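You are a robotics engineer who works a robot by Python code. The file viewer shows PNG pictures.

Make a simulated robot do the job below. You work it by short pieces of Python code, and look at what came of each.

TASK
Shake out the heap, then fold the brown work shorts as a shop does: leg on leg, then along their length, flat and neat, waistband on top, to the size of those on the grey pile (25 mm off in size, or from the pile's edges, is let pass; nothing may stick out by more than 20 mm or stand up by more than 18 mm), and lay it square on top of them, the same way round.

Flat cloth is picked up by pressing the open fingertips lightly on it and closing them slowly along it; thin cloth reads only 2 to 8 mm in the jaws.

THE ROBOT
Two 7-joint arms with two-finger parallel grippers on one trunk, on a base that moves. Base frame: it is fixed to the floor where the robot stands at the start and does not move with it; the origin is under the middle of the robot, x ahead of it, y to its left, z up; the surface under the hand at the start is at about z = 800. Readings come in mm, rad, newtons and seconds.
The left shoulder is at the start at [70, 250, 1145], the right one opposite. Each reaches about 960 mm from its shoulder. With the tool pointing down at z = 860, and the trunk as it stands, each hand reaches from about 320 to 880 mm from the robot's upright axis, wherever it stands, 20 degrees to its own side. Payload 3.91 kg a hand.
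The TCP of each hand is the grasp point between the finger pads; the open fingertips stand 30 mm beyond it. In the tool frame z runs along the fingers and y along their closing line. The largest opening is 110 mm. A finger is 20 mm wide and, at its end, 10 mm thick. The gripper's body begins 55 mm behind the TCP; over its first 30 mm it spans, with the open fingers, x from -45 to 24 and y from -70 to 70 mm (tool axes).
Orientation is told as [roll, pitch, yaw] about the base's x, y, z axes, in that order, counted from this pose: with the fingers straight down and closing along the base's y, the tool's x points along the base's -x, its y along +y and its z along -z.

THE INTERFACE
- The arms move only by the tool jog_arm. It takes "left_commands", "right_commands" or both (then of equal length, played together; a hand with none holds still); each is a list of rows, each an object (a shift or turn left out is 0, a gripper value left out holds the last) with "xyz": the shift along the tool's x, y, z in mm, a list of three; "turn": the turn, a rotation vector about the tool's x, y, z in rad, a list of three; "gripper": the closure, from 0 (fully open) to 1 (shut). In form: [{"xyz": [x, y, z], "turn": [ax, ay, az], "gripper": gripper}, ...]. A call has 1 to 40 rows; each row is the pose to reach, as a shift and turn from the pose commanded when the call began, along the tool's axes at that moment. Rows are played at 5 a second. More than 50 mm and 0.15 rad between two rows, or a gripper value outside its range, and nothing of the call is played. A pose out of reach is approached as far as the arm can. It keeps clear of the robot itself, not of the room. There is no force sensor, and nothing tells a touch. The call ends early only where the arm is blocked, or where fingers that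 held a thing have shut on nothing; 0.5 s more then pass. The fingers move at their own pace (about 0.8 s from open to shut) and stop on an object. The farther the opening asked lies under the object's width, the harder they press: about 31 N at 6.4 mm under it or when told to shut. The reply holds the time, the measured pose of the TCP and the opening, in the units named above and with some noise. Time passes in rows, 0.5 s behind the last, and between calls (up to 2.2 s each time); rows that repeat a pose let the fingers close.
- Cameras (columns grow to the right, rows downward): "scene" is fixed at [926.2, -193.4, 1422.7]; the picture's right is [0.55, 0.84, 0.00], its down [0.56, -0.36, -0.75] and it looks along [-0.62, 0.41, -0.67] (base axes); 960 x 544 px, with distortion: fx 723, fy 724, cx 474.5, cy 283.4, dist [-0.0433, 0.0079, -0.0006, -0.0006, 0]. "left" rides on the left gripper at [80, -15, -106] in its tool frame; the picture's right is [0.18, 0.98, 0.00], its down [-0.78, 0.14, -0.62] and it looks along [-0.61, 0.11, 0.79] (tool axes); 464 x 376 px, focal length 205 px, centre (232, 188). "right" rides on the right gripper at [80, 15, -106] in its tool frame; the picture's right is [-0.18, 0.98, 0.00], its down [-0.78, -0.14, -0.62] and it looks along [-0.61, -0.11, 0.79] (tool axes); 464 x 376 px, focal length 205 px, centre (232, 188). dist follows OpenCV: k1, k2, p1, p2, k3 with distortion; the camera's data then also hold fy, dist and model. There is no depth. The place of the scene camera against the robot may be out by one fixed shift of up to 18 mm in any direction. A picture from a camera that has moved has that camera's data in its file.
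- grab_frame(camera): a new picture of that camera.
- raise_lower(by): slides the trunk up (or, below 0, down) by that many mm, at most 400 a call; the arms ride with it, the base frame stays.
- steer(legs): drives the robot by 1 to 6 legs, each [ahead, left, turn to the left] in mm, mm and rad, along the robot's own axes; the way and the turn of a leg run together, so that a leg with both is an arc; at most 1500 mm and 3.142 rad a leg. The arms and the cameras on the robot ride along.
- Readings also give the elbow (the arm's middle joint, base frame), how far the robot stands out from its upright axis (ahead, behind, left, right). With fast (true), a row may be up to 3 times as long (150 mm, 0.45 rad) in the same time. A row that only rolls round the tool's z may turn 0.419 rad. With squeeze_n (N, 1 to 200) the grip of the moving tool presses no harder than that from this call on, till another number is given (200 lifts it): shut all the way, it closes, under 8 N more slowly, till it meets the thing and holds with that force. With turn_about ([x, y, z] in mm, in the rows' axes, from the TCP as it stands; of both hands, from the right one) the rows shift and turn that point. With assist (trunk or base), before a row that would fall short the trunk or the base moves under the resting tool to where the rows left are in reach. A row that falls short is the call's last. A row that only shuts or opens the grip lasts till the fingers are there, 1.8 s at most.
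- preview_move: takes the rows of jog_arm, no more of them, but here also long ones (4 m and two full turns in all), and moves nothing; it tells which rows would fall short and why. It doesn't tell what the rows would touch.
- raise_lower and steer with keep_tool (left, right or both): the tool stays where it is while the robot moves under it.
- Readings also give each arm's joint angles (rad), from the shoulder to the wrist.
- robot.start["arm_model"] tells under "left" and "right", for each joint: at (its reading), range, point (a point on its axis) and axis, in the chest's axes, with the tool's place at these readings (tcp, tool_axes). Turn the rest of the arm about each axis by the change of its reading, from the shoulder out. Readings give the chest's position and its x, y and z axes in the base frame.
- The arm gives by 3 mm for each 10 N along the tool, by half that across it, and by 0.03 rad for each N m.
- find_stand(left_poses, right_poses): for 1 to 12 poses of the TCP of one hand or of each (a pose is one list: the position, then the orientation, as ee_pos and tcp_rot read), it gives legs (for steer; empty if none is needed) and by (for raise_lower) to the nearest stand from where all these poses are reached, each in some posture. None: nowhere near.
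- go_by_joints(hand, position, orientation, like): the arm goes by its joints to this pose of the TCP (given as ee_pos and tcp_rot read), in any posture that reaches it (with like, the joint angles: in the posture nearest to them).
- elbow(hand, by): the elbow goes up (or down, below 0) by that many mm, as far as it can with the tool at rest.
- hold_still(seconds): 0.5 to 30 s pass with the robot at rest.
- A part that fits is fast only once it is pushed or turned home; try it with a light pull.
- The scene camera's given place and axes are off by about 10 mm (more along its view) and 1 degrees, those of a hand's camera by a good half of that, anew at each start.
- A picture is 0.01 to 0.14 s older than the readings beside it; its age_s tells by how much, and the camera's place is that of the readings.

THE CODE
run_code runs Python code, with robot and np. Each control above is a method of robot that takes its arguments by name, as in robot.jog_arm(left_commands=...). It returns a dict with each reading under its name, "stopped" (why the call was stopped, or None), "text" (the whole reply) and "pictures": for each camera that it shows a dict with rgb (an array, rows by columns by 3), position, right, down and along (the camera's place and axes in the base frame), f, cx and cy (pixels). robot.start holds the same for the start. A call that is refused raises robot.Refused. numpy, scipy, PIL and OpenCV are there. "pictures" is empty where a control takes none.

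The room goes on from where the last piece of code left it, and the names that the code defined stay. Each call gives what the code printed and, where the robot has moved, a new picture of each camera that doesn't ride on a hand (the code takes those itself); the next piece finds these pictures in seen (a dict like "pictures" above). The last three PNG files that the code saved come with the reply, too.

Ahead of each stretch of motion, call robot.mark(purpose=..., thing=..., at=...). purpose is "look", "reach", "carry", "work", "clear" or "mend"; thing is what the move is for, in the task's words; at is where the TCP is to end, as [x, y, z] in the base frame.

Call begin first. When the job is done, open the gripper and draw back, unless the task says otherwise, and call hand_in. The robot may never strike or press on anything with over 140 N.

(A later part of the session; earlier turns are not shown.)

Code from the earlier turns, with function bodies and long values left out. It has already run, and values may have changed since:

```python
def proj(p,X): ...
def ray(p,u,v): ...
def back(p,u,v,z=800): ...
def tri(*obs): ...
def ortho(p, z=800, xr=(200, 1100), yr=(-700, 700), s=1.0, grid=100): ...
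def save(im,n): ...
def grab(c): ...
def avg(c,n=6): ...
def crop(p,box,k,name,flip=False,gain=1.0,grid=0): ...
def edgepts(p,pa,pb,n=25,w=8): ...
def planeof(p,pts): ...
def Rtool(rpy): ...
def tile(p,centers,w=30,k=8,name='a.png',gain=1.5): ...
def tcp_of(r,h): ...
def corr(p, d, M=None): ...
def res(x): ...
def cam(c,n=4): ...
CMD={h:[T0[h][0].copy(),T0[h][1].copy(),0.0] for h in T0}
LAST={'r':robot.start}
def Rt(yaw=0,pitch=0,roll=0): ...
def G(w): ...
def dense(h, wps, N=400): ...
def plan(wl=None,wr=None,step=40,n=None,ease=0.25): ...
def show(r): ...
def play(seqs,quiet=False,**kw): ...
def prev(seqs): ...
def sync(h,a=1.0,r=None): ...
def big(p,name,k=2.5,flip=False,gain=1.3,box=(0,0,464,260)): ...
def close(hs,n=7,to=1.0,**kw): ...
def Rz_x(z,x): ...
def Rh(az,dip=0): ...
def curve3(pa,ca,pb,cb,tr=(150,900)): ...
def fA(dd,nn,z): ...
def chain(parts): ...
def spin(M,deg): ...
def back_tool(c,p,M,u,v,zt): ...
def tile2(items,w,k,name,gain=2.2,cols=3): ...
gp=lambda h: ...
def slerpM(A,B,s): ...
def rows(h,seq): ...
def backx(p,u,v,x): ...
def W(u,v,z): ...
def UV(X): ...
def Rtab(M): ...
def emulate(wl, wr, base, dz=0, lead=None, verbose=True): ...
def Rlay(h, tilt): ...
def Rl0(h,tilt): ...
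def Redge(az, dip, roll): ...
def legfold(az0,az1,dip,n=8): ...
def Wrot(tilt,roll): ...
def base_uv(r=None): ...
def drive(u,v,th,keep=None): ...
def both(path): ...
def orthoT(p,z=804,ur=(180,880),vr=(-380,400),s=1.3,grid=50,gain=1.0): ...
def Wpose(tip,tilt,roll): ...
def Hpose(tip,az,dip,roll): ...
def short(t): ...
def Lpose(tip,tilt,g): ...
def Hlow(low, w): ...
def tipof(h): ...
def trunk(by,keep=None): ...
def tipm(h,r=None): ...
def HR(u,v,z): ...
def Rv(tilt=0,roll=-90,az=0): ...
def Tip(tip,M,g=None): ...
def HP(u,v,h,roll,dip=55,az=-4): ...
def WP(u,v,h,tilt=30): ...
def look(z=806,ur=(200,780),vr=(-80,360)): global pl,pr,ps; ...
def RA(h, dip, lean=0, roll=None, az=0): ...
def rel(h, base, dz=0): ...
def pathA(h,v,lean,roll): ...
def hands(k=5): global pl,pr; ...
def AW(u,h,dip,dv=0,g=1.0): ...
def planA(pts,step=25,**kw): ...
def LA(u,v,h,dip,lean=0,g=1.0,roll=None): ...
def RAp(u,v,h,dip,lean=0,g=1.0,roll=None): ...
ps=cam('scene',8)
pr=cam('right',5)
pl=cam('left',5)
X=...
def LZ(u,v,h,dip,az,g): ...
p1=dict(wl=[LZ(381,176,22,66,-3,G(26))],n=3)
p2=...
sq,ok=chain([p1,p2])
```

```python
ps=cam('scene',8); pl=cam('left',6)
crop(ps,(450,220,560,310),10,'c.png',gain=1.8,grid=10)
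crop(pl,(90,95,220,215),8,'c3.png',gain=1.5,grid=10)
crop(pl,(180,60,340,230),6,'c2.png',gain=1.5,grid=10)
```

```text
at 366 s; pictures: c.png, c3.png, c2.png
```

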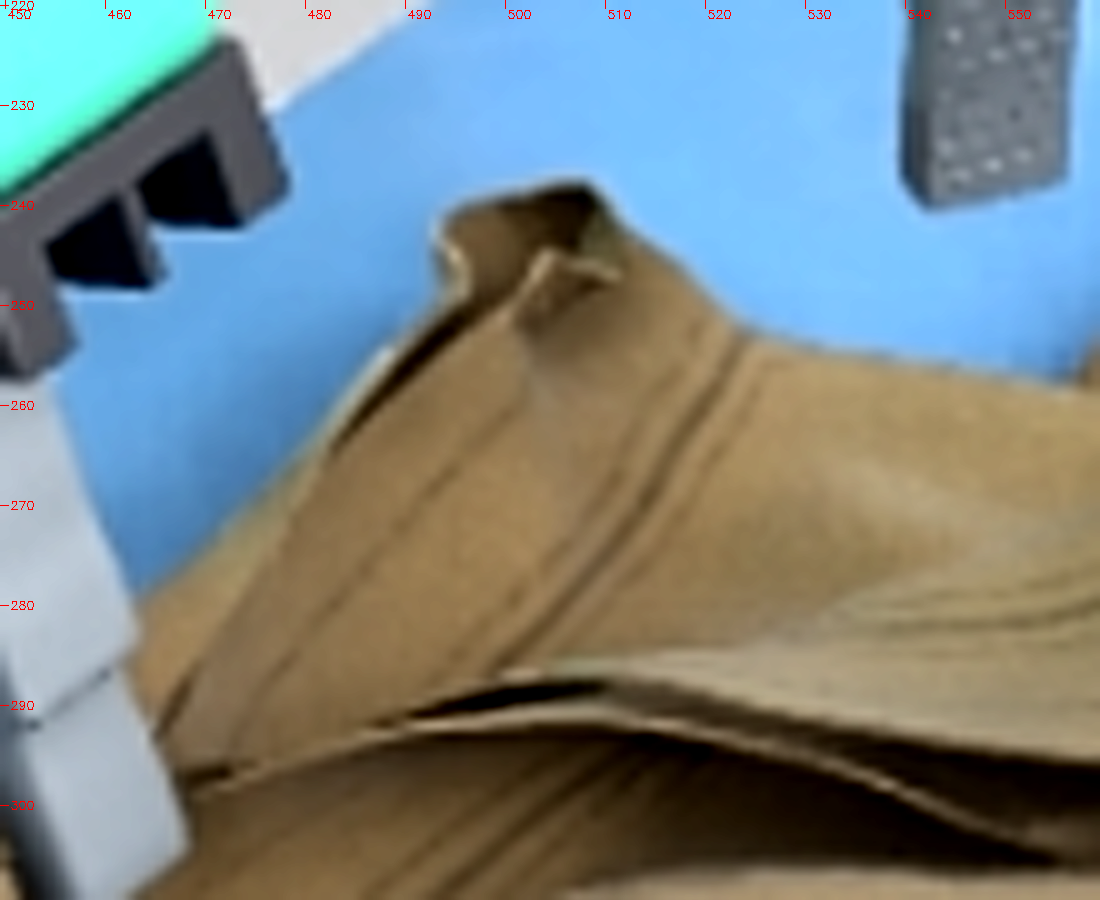

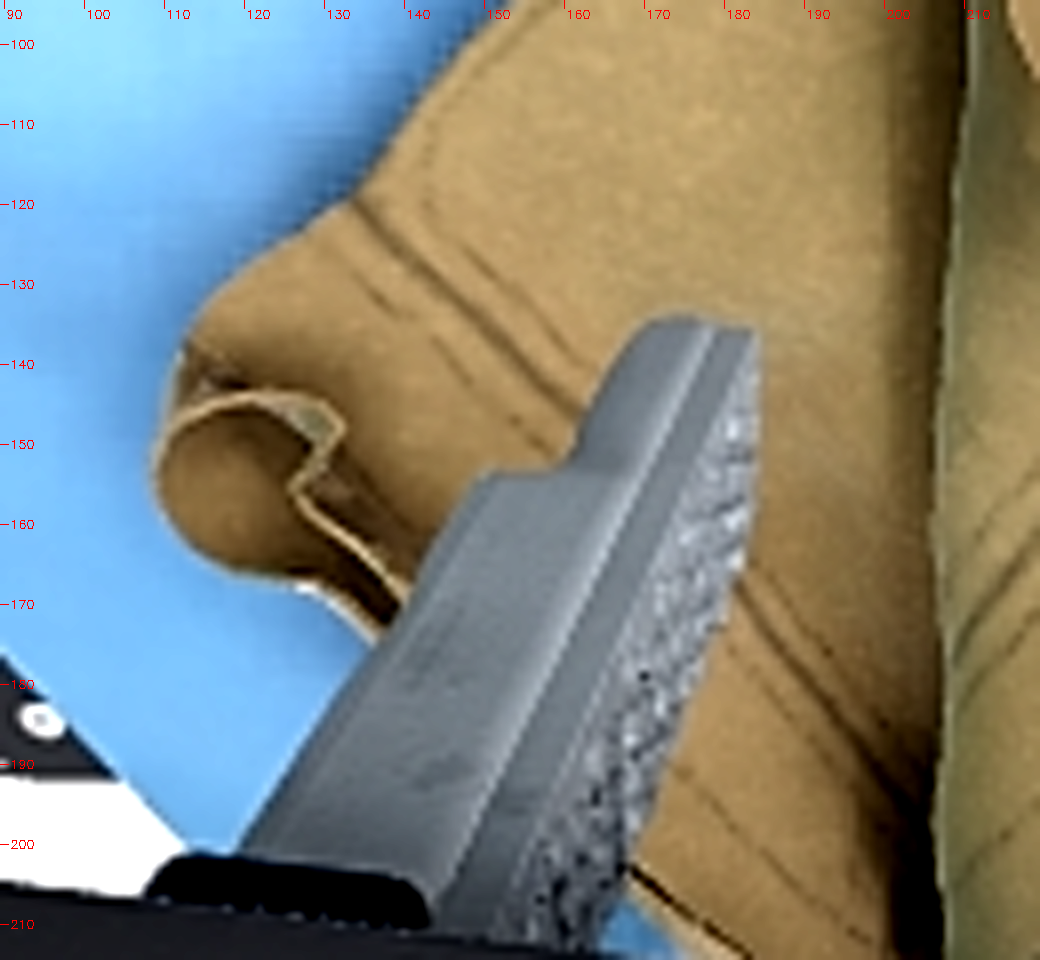

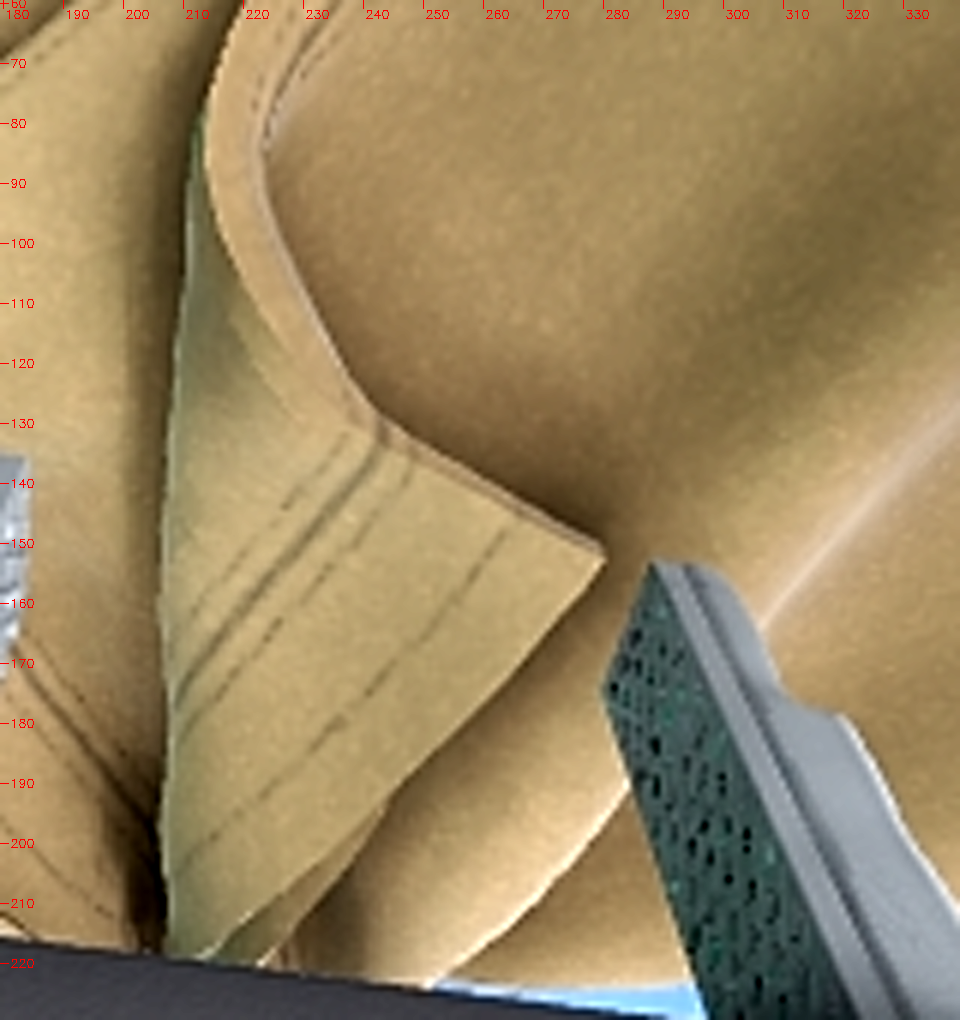

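```python
nv=np.array([np.cos(np.radians(-28)),np.sin(np.radians(-28))]); tv=np.array([-nv[1],nv[0]])
c0=np.array([502,134])-40*nv+5*tv+[2,2]
s=plan(wl=[LZ(*c0,58,88,-28,G(96)),LZ(*c0,27,90,-28,G(96))],step=12); rp=prev(s)
if 'every row' in rp['text']:
    r=play(s); print(tipm('left'))
    ps=cam('scene',5); pl=cam('left',4)
    crop(ps,(430,200,650,360),6,'c.png',gain=1.6,grid=10); crop(pl,(120,30,380,240),5,'c2.png',gain=1.4,grid=10)
```

```text
every row is in reach
left [405.  283.1 857.2] [  -0.5    0.1 -102. ] w 96.2 err [-2.6 -1.7  0.2] [ 0.004  0.007 -0.005] q [ 1.24  0.38 -1.31  1.61 -1.87  1.71  2.25]
right [358.6 144.5 857.4] [-24.2   0.  106.2] w 4.7 err [-0.1  0.2 -2. ] [ 0.001 -0.003 -0.002] q [ 1.11  0.52 -1.34  2.12 -2.35  1.73  3.02]
t 368.0 stopped None chest [-146.8, 68.5, 1122.3]
[467.918 158.446 827.201]
at 368 s; pictures: scene, c.png, c2.png
```

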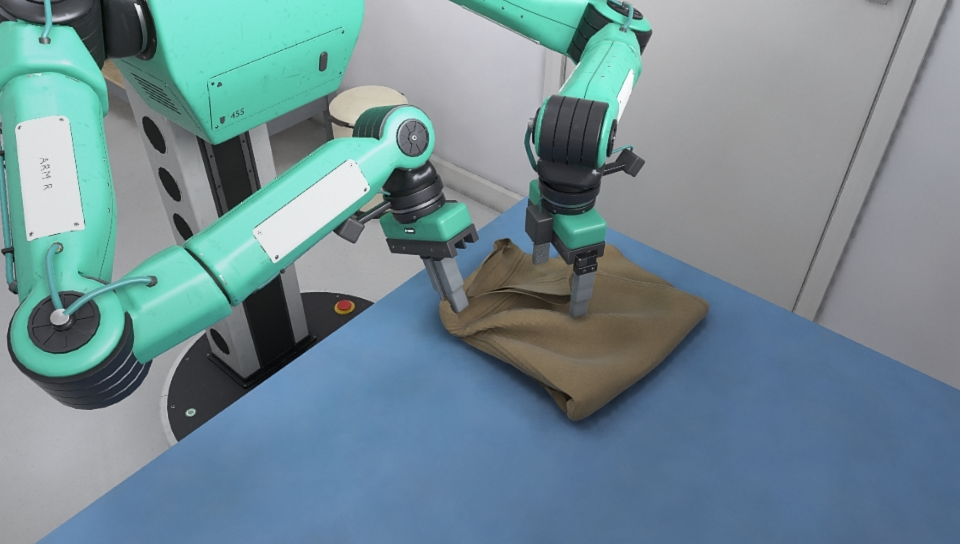

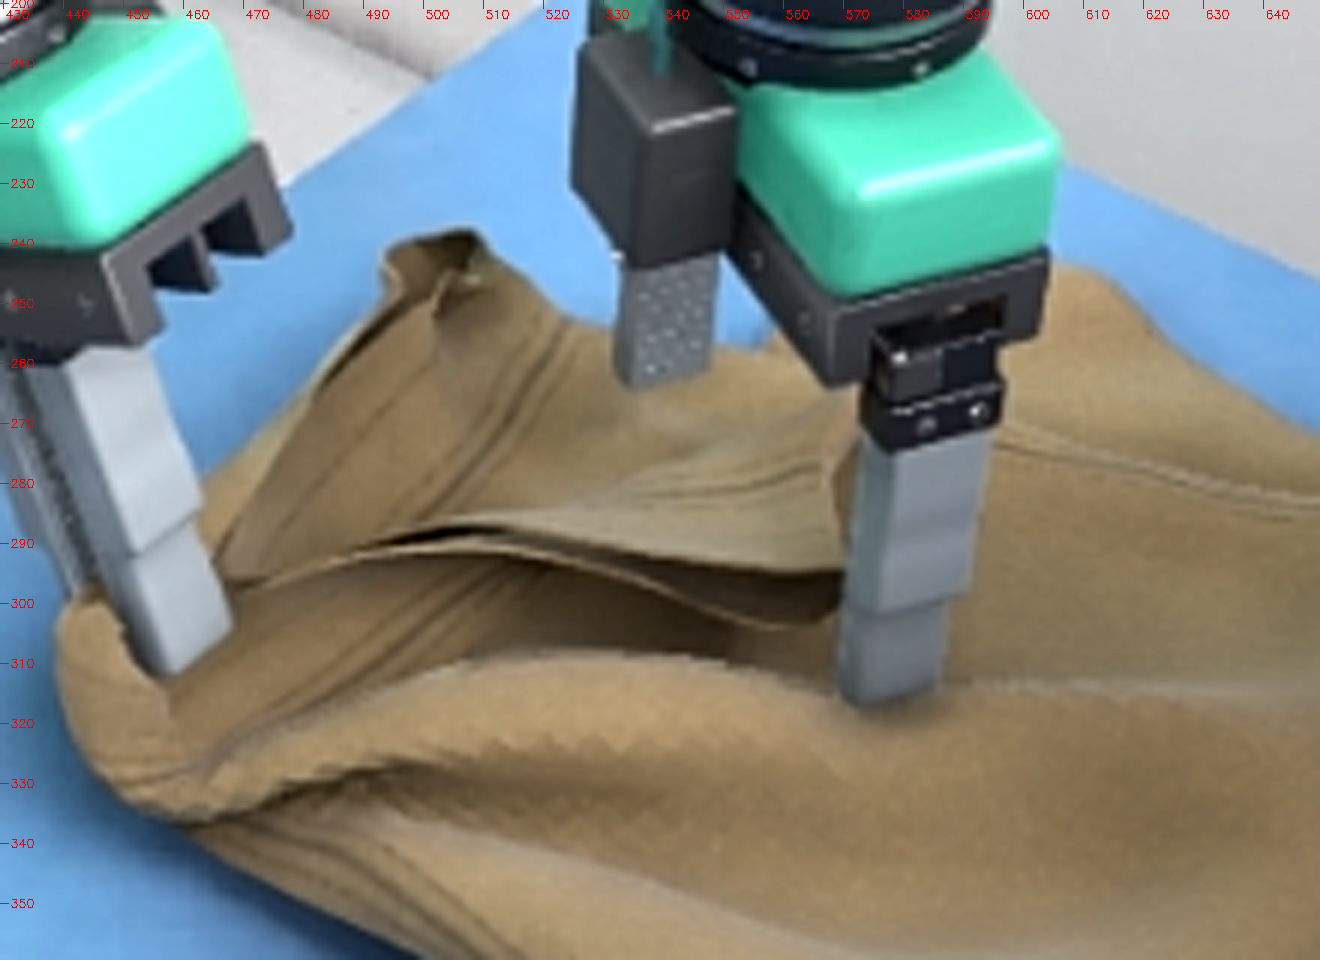

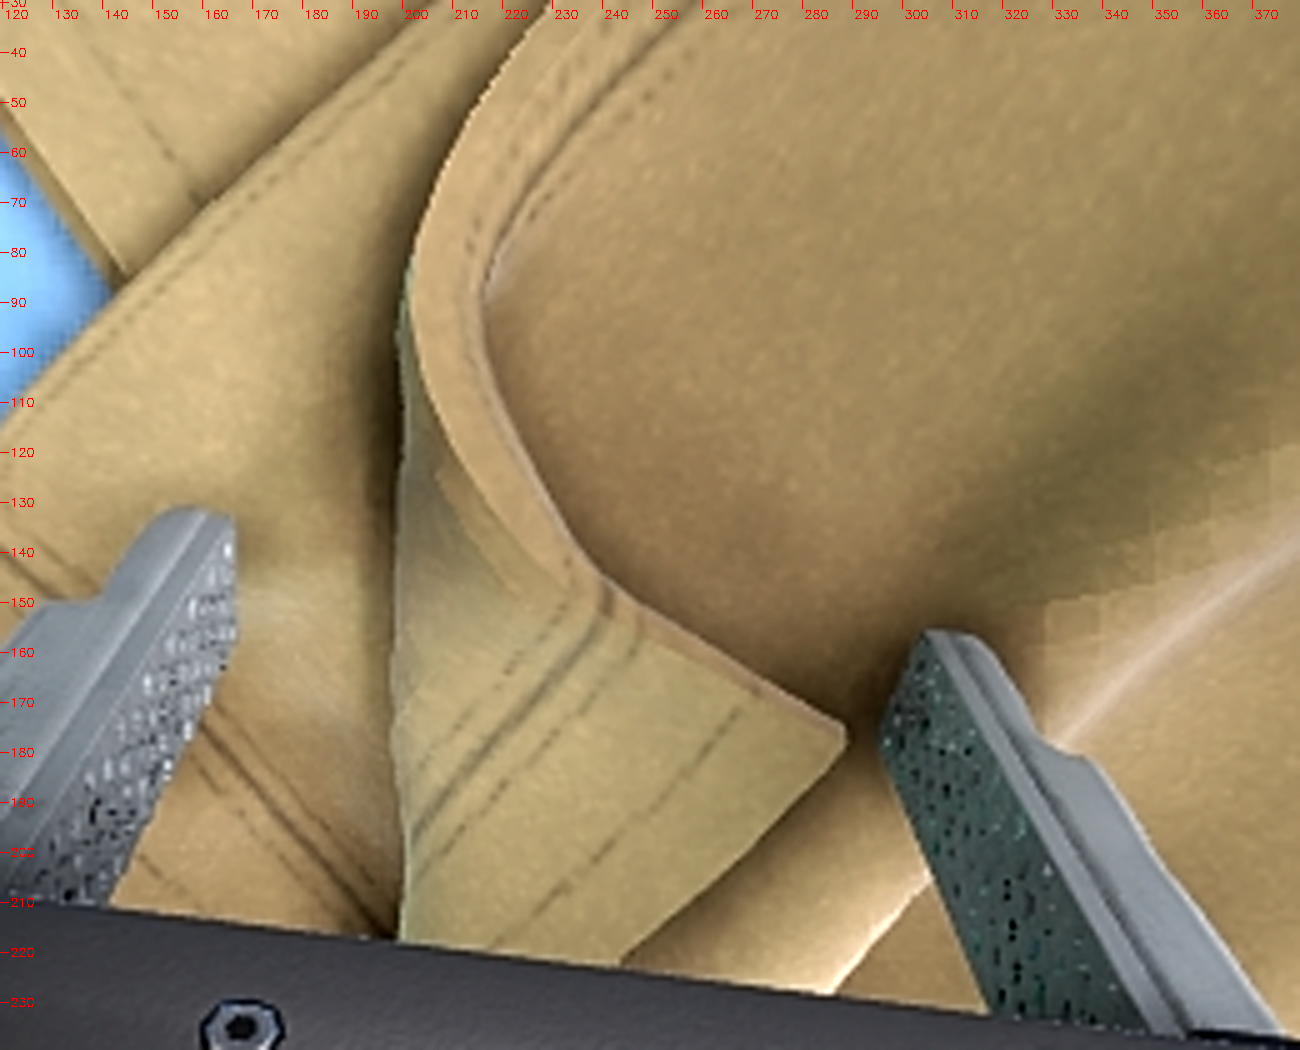

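```python
seq=[LZ(*(c0-d*nv),27+e,90,-28,G(96)) for d,e in [(6,0),(12,0.5),(17,2.5),(22,6),(28,10),(34,14),(40,17)]]
r=play({'left':seq}); print(tipm('left'))
ps=cam('scene',5); pl=cam('left',4)
crop(ps,(430,200,650,360),6,'c.png',gain=1.6,grid=10); crop(pl,(120,30,380,240),5,'c2.png',gain=1.4,grid=10)
```

```text
left [365.9 291.4 875.2] [  -0.4    0.1 -102. ] w 96.2 err [-2.5 -1.5  1.2] [ 0.003  0.006 -0.005] q [ 1.24  0.46 -1.29  1.76 -1.84  1.75  2.32]
right [358.6 144.6 857.4] [-24.2   0.  106.2] w 4.7 err [-0.1  0.3 -2. ] [ 0.001 -0.003 -0.002] q [ 1.11  0.52 -1.34  2.12 -2.35  1.73  3.02]
t 369.7 stopped None chest [-146.9, 68.6, 1122.3]
[432.736 177.355 845.201]
at 370 s; pictures: scene, c.png, c2.png
```

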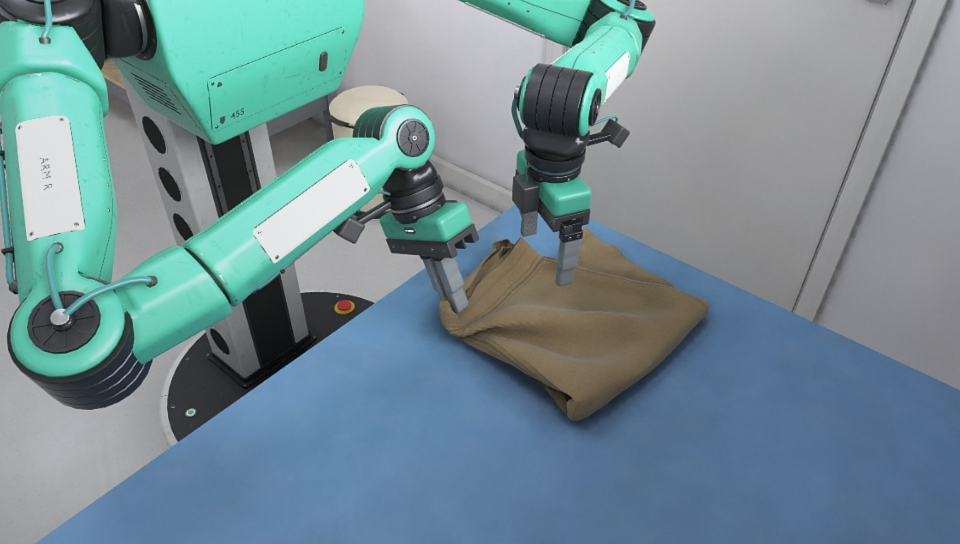

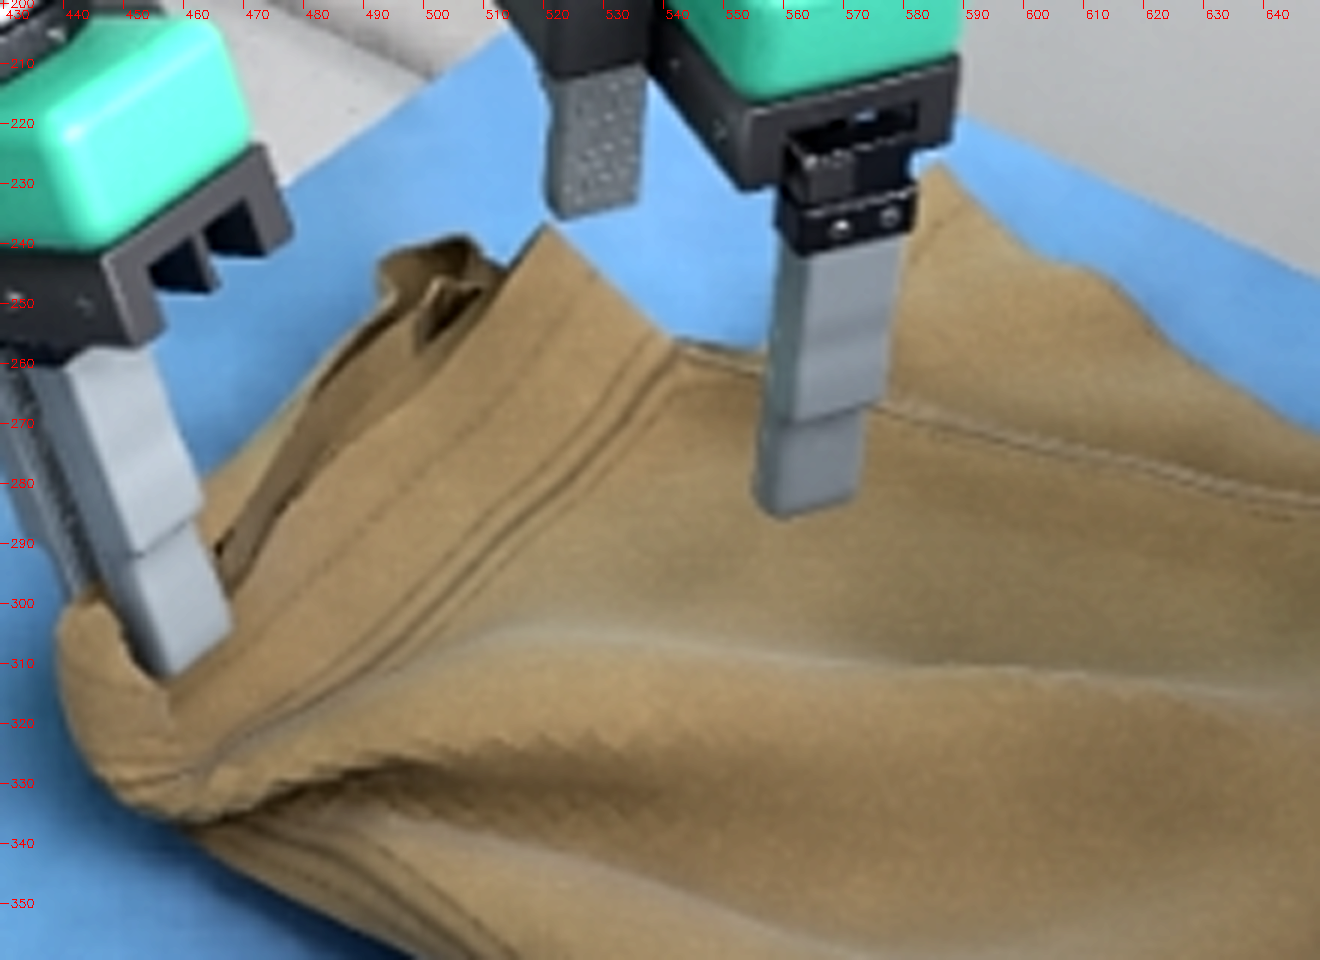

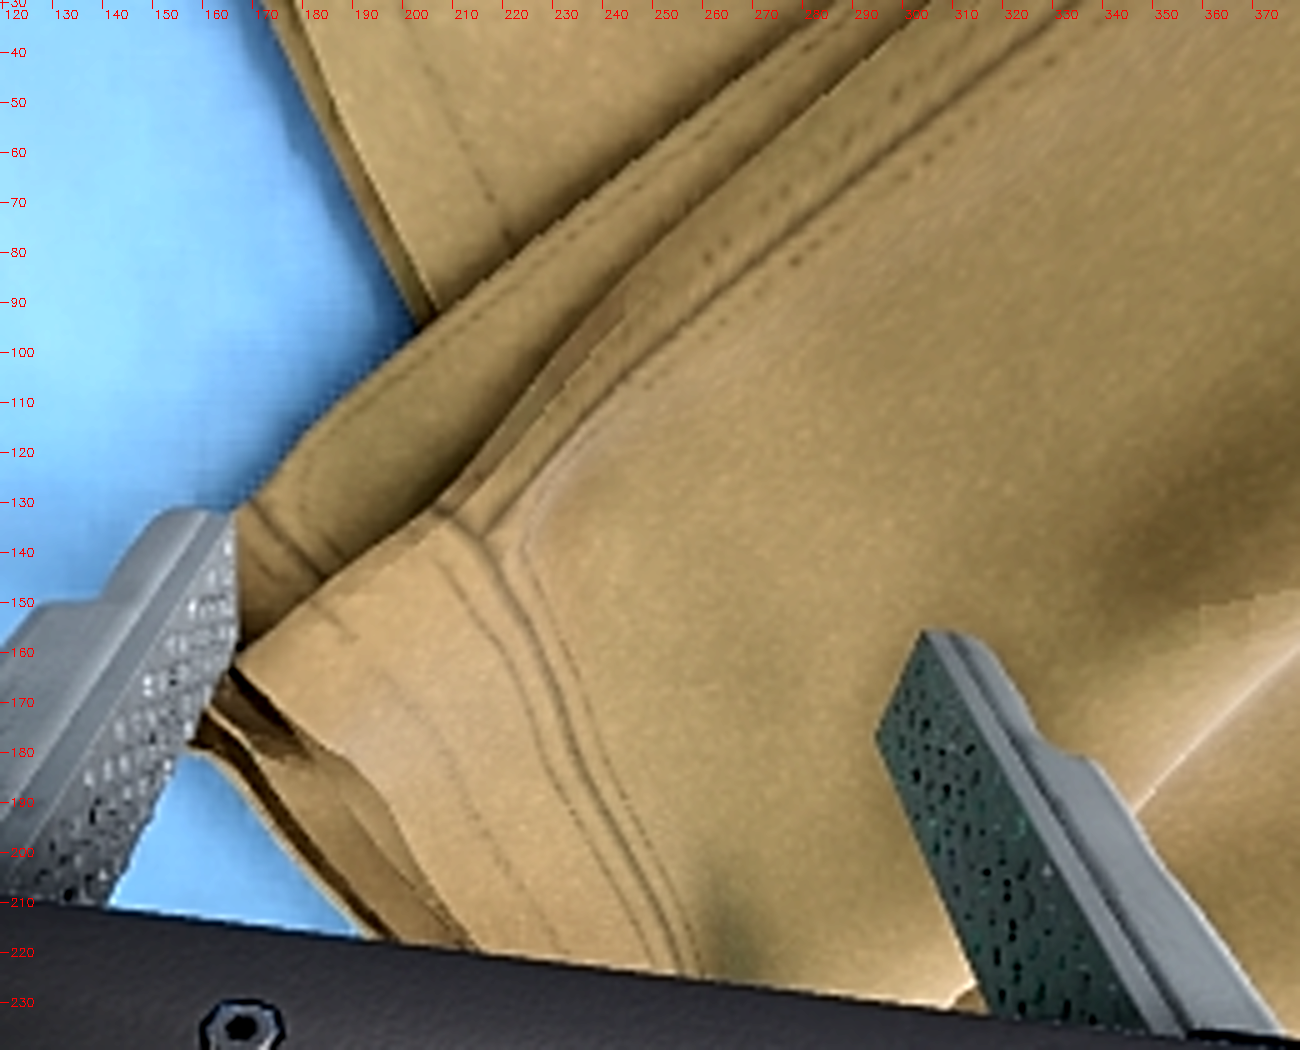

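```python
pr=cam('right',4)
for n,o in dict(corner=((ps,520.5,237),(pl,166,162)),seam=((ps,541,256),(pl,207,131)),inseam=((ps,523,253),(pl,170,130))).items():
    X,e=tri(*o); print(n,UV(X).round(),e)
X=curve3(ps,[(515,243),(508,253),(500,263),(490,271),(480,279)],pl,[(166,162),(175,171),(188,180),(197,191),(205,205),(214,218),(225,235)],tr=(600,1000)); print(np.array([UV(x) for x in X]).round(0))
X=curve3(ps,[(536,264),(528,273),(518,281),(508,291),(498,302)],pl,[(207,131),(217,140),(227,160),(235,185),(246,205),(255,224),(265,245)],tr=(600,1000)); print(np.array([UV(x) for x in X]).round(0))
X=curve3(ps,[(494,251),(490,255),(485,262),(481,269)],pl,[(157,178),(166,183),(178,198),(194,217),(205,232)],tr=(600,1000)); print(np.array([UV(x) for x in X]).round(0))
save(np.hstack([orthoT(q,828,(300,660),(-30,320),2.2,50,1.5) for q in (pl,ps)]),'o3.png')
```

```text
corner [382. 186. 844.] [array([0.2, 0.2]), array([-0.4,  0.3])]
seam [414. 192. 825.] [array([0.8, 0.5]), array([-1.3,  1.1])]
inseam [380. 197. 809.] [array([0.7, 0.5]), array([-1.1,  0.8])]
(515, 243) [310. 279. 835.] 0.7
(508, 253) [315. 265. 827.] 0.0
(500, 263) [339. 235. 839.] 0.0
(490, 271) [300. 246. 794.] 0.0
(480, 279) [352. 195. 841.] 1.9
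[[376. 181. 835.]
 [377. 166. 827.]
 [391. 131. 839.]
 [357. 152. 794.]
 [393.  89. 841.]]
(536, 264) [360. 278. 833.] 0.1
(528, 273) [362. 264. 826.] 0.1
(518, 281) [367. 244. 825.] 0.0
(508, 291) [376. 222. 826.] 0.0
(498, 302) [381. 203. 820.] 0.0
[[423. 166. 833.]
 [421. 152. 826.]
 [421. 132. 825.]
 [423. 108. 826.]
 [423.  88. 820.]]
(494, 251) [298. 254. 824.] 0.0
(490, 255) [296. 249. 818.] 0.0
(485, 262) [325. 221. 838.] 0.1
(481, 269) [325. 215. 829.] 3.2
[[357. 160. 824.]
 [354. 156. 818.]
 [374. 121. 838.]
 [372. 115. 829.]]
at 370 s; pictures: o3.png
```

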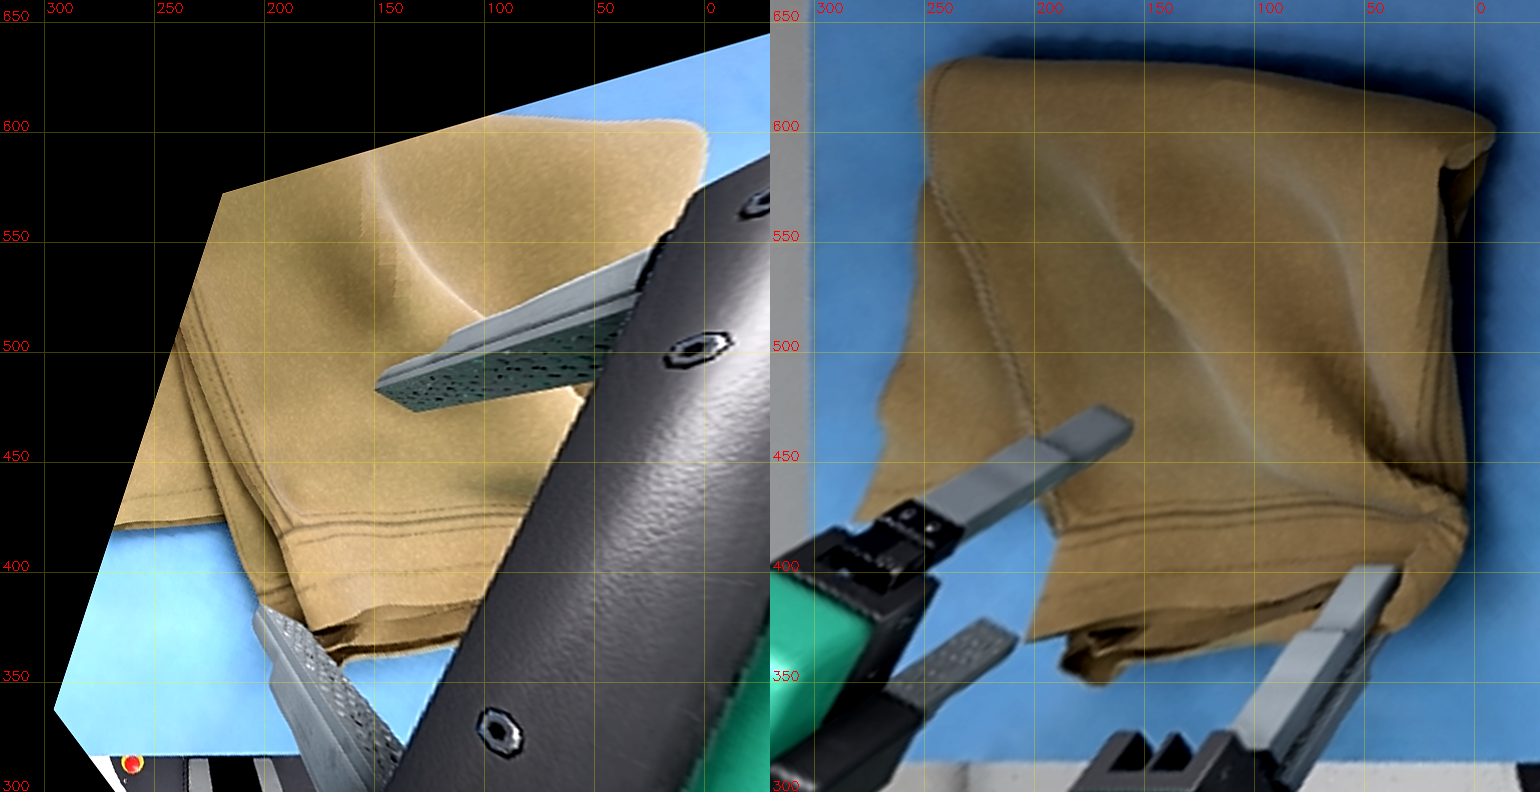

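```python
az=-14; dip=52
Mq=Redge(az,dip,-90); av=UV(Mq[:,2])
E0=np.array([382+1.5,173+1.5,839.])
st=E0-20*av
s=plan(wl=[LZ(405,182,78,76,-24,G(60)),Tip(st-18*av,Mq,G(26)),Tip(st,Mq,G(22))],step=22); 
sq,ok=chain([dict(wl=[LZ(405,182,78,76,-24,G(60)),Tip(st-18*av,Mq,G(26)),Tip(st,Mq,G(22))],step=22),dict(wl=[Tip(E0+17*av,Mq,G(22))]),dict(wl=[Tip((355,180,822),Mq,1.0)])])
if ok:
    r=play(sq[0]); print(tipm('left'))
    ps=cam('scene',5); pl=cam('left',4)
    crop(ps,(420,180,600,330),7,'c.png',gain=1.6,grid=10); crop(pl,(170,70,370,240),6,'c2.png',gain=1.4,grid=10)
```

```text
every row is in reach
left [286.  273.  880.1] [ 37.6   0.6 -88.2] w 22.3 err [-2.5 -0.7  1.7] [ 0.01   0.007 -0.008] q [ 1.09  0.62 -1.39  2.34 -2.58  1.62  2.88]
right [358.6 144.8 857.4] [-24.2   0.  106.2] w 4.7 err [-0.1  0.5 -2. ] [ 0.001 -0.003 -0.002] q [ 1.11  0.52 -1.34  2.12 -2.35  1.72  3.01]
t 373.7 stopped None chest [-147.5, 68.5, 1122.5]
[368.839 177.586 856.346]
at 374 s; pictures: scene, c.png, c2.png
```

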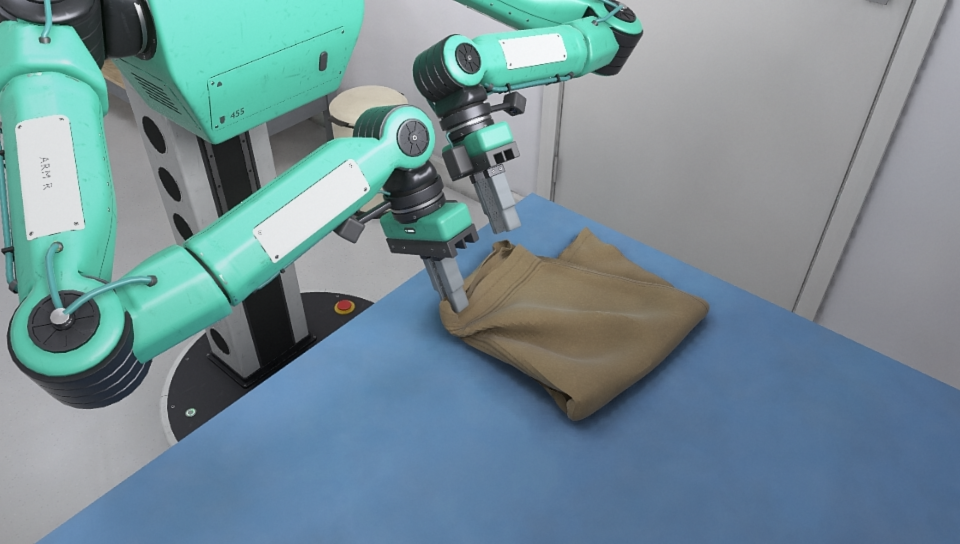

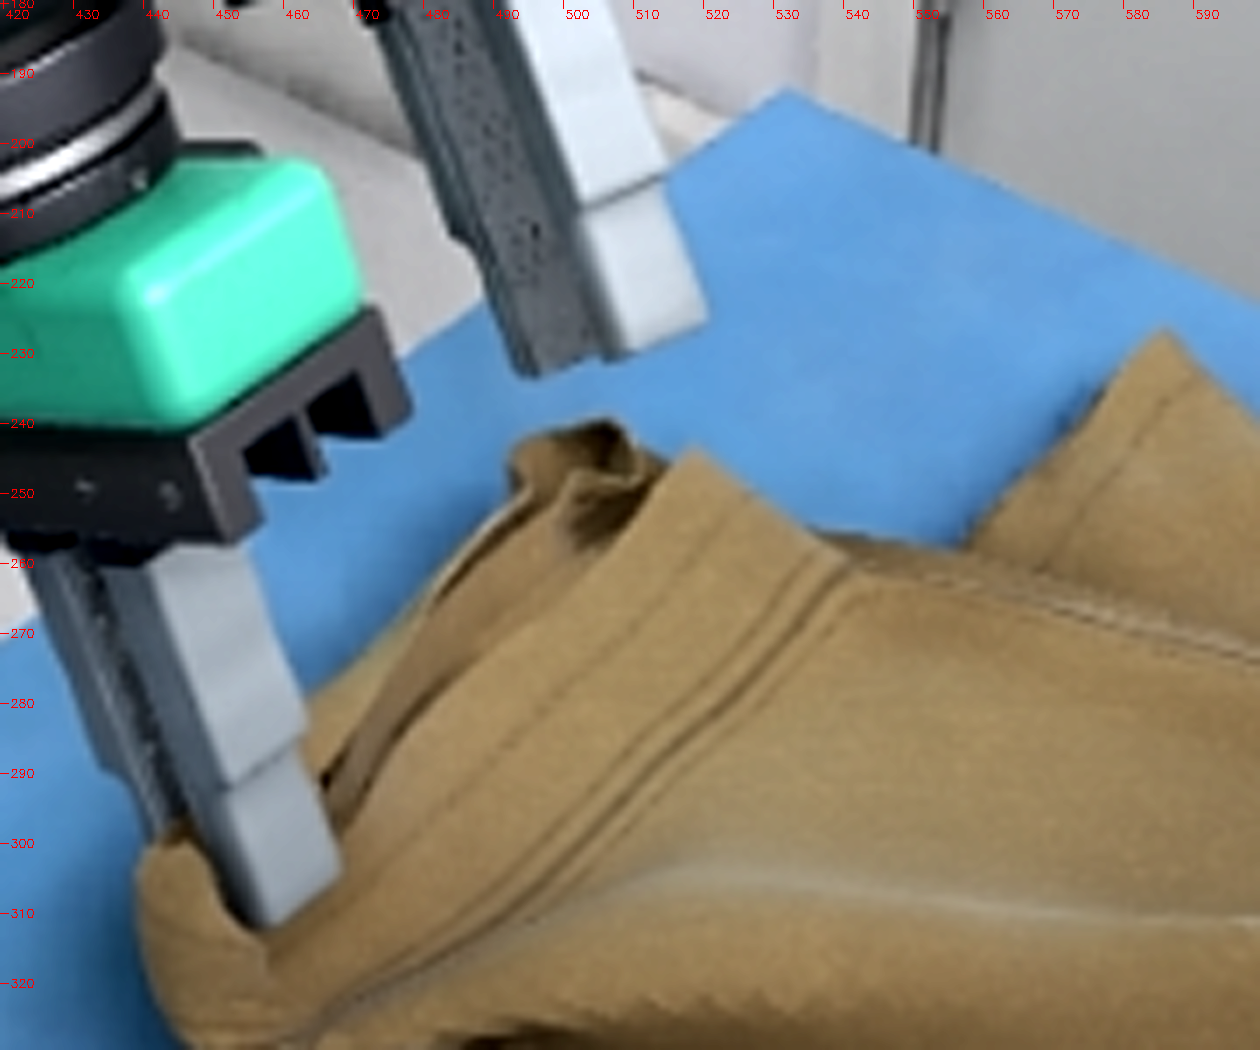

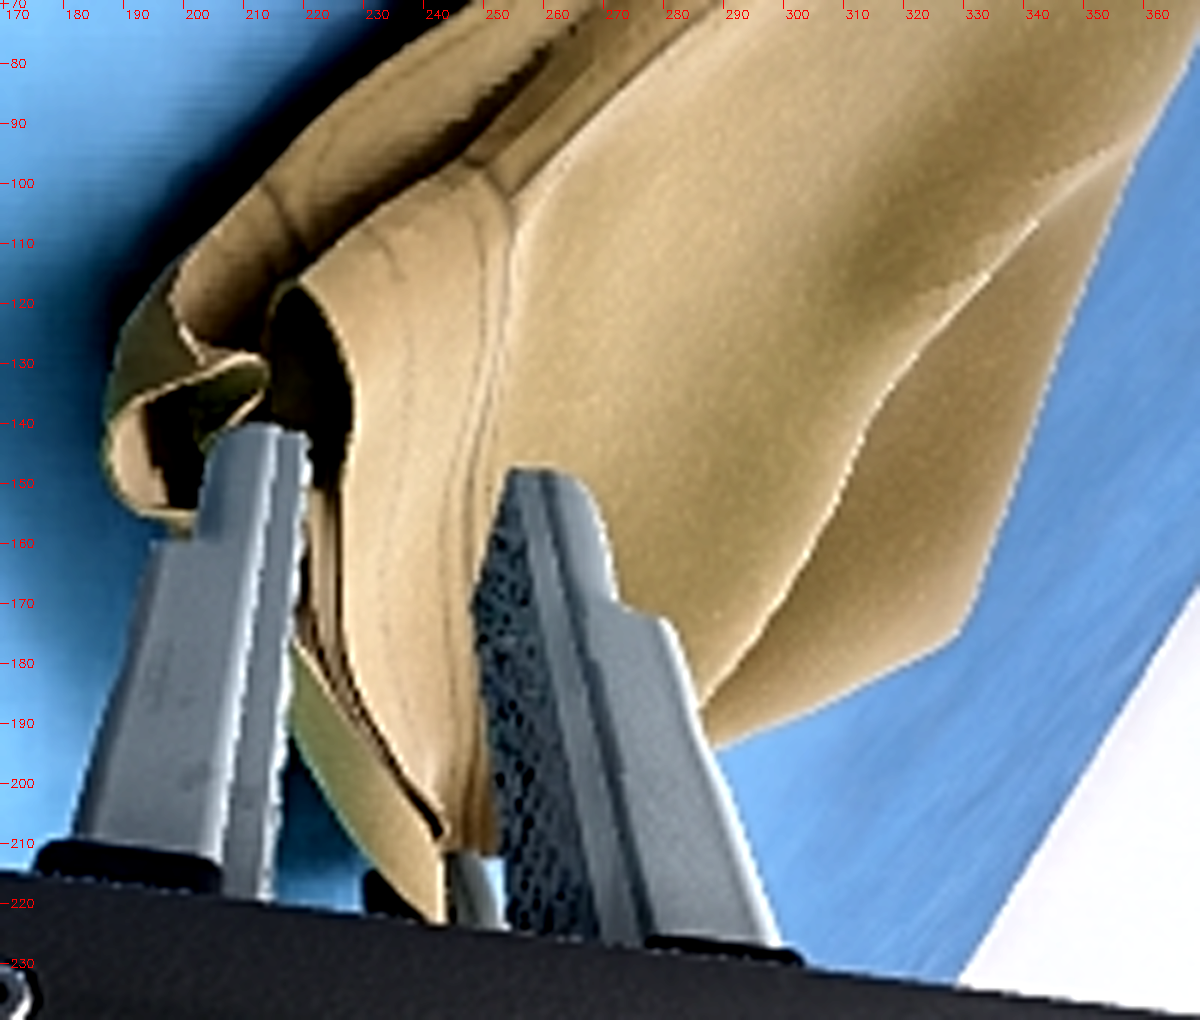

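```python
for n,o in dict(corner=((ps,518,244),(pl,218.5,117)),seam=((ps,539,259),(pl,247,96)),incurl=((ps,510,247.5),(pl,213,131)),inseam=((ps,523,253),(pl,213,100))).items():
    X,e=tri(*o); print(n,UV(X).round(),e)
X=curve3(ps,[(514,248),(510,253),(505,259),(500,263),(490,271)],pl,[(218.5,117),(224,123),(228,133),(228,145),(226,160),(227,176),(230,188),(238,201)],tr=(600,1000)); print(np.array([UV(x) for x in X]).round(0))
p,Mm=tcp_of(LAST['r'],'left')
for x in X: print((Mm.T@(x-p)).round(1))
```

```text
corner [376. 191. 827.] [array([ 0.9, -0.1]), array([-1. ,  1.2])]
seam [410. 194. 818.] [array([ 1.4, -0.3]), array([-1.6,  1.9])]
incurl [371. 180. 825.] [array([0.9, 0. ]), array([-0.9,  1.2])]
inseam [381. 197. 811.] [array([ 1.2, -0.1]), array([-1.3,  1.7])]
(514, 248) [316. 274. 833.] 0.3
(510, 253) [320. 265. 830.] 0.3
(505, 259) [323. 254. 827.] 0.3
(500, 263) [326. 244. 827.] 0.3
(490, 271) [332. 224. 827.] 0.0
[[380. 174. 833.]
 [381. 165. 830.]
 [382. 154. 827.]
 [381. 143. 827.]
 [382. 122. 827.]]
[-0.8 -5.  56.1]
[-9.9 -3.8 59.8]
[-20.4  -3.2  64.2]
[-30.5  -1.5  66. ]
[-50.9   3.1  69.3]
at 374 s; pictures: none, as the robot has not moved
```

```python
p0=CMD['left'][0].copy(); Mq=CMD['left'][1]
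seq=[(p0+Mq@np.array([-4*min(1,f*2),3*min(1,f*2),39*f]),Mq,G(22)) for f in (0.2,0.45,0.65,0.8,0.92,1.0)]
r=play({'left':seq}); print(tipm('left'))
ps=cam('scene',5); pl=cam('left',4)
crop(ps,(420,180,600,330),7,'c.png',gain=1.6,grid=10); crop(pl,(170,70,370,240),6,'c2.png',gain=1.4,grid=10)
```

```text
left [312.6 270.  850.5] [ 37.6   0.6 -88.2] w 22.4 err [-2.4 -0.8  1. ] [ 0.01   0.007 -0.008] q [ 1.07  0.6  -1.42  2.24 -2.62  1.54  2.86]
right [358.6 144.9 857.4] [-24.2   0.  106.2] w 4.7 err [-0.1  0.6 -2. ] [ 0.001 -0.003 -0.002] q [ 1.11  0.52 -1.34  2.12 -2.35  1.73  3.01]
t 375.4 stopped None chest [-147.6, 68.6, 1121.4]
[393.533 167.253 826.746]
at 376 s; pictures: scene, c.png, c2.png
```

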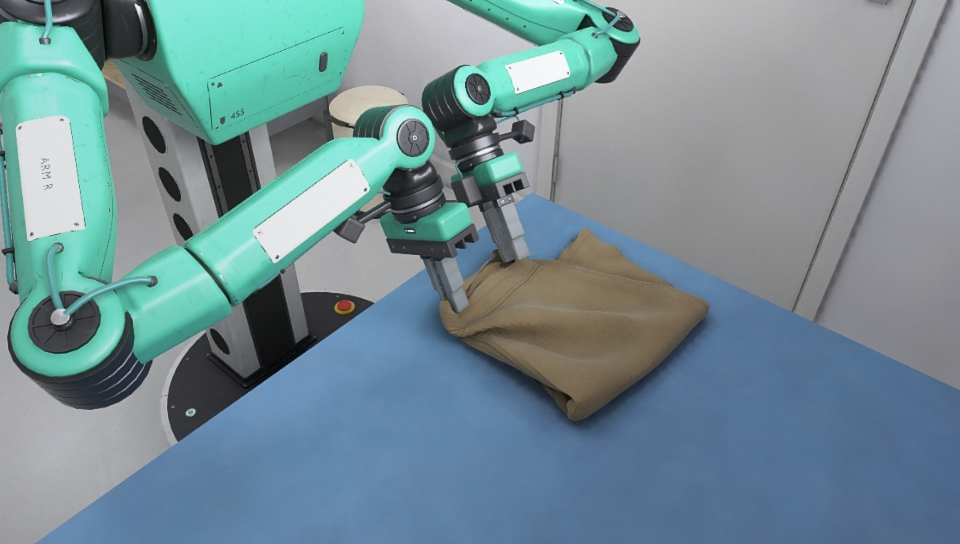

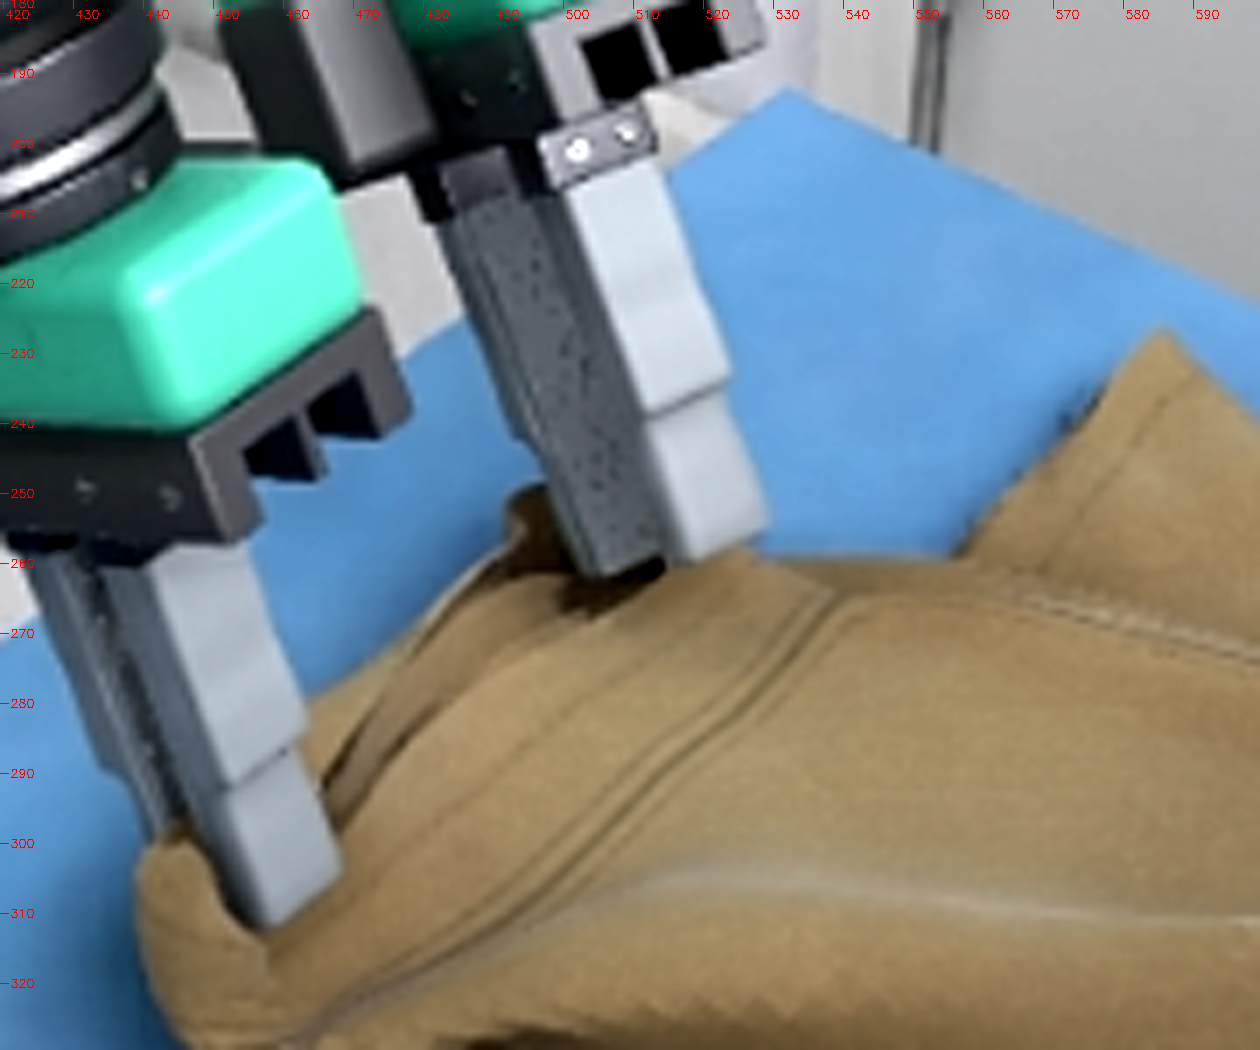

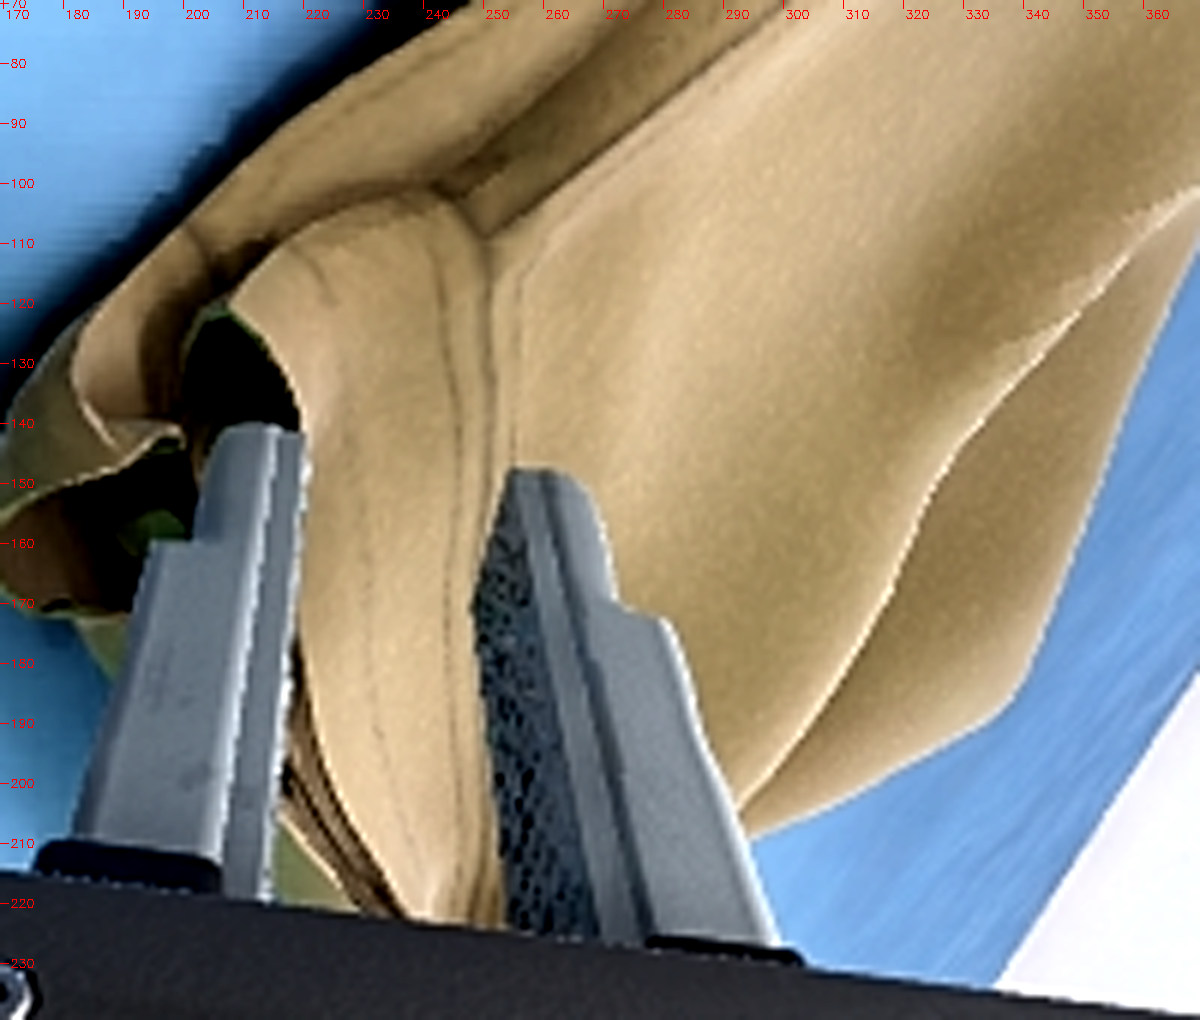

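```python
p0=CMD['left'][0].copy(); Mq=CMD['left'][1]
d1=Mq@np.array([0,-4.5,0]); fw=W(np.cos(np.radians(-8)),np.sin(np.radians(-8)),0)
seq=[(p0+d1,Mq,G(22))]+[(p0+d1+fw*d,Mq,G(22)) for d in (4,8,12,15)]
r=play({'left':seq}); print(tipm('left'))
ps=cam('scene',5); pl=cam('left',4)
crop(ps,(420,180,600,330),7,'c.png',gain=1.6,grid=10); crop(pl,(170,70,370,240),6,'c2.png',gain=1.4,grid=10)
```

```text
left [323.9 271.9 848.4] [ 37.6   0.6 -88.2] w 22.4 err [-2.4 -0.9  1.7] [ 0.01   0.007 -0.008] q [ 1.07  0.6  -1.41  2.21 -2.62  1.52  2.84]
right [358.6 144.8 857.4] [-24.2   0.  106.2] w 4.7 err [-0.1  0.5 -2. ] [ 0.001 -0.003 -0.002] q [ 1.11  0.52 -1.34  2.12 -2.35  1.73  3.02]
t 377.2 stopped None chest [-147.5, 68.5, 1121.4]
[404.913 165.91  824.646]
at 377 s; pictures: scene, c.png, c2.png
```

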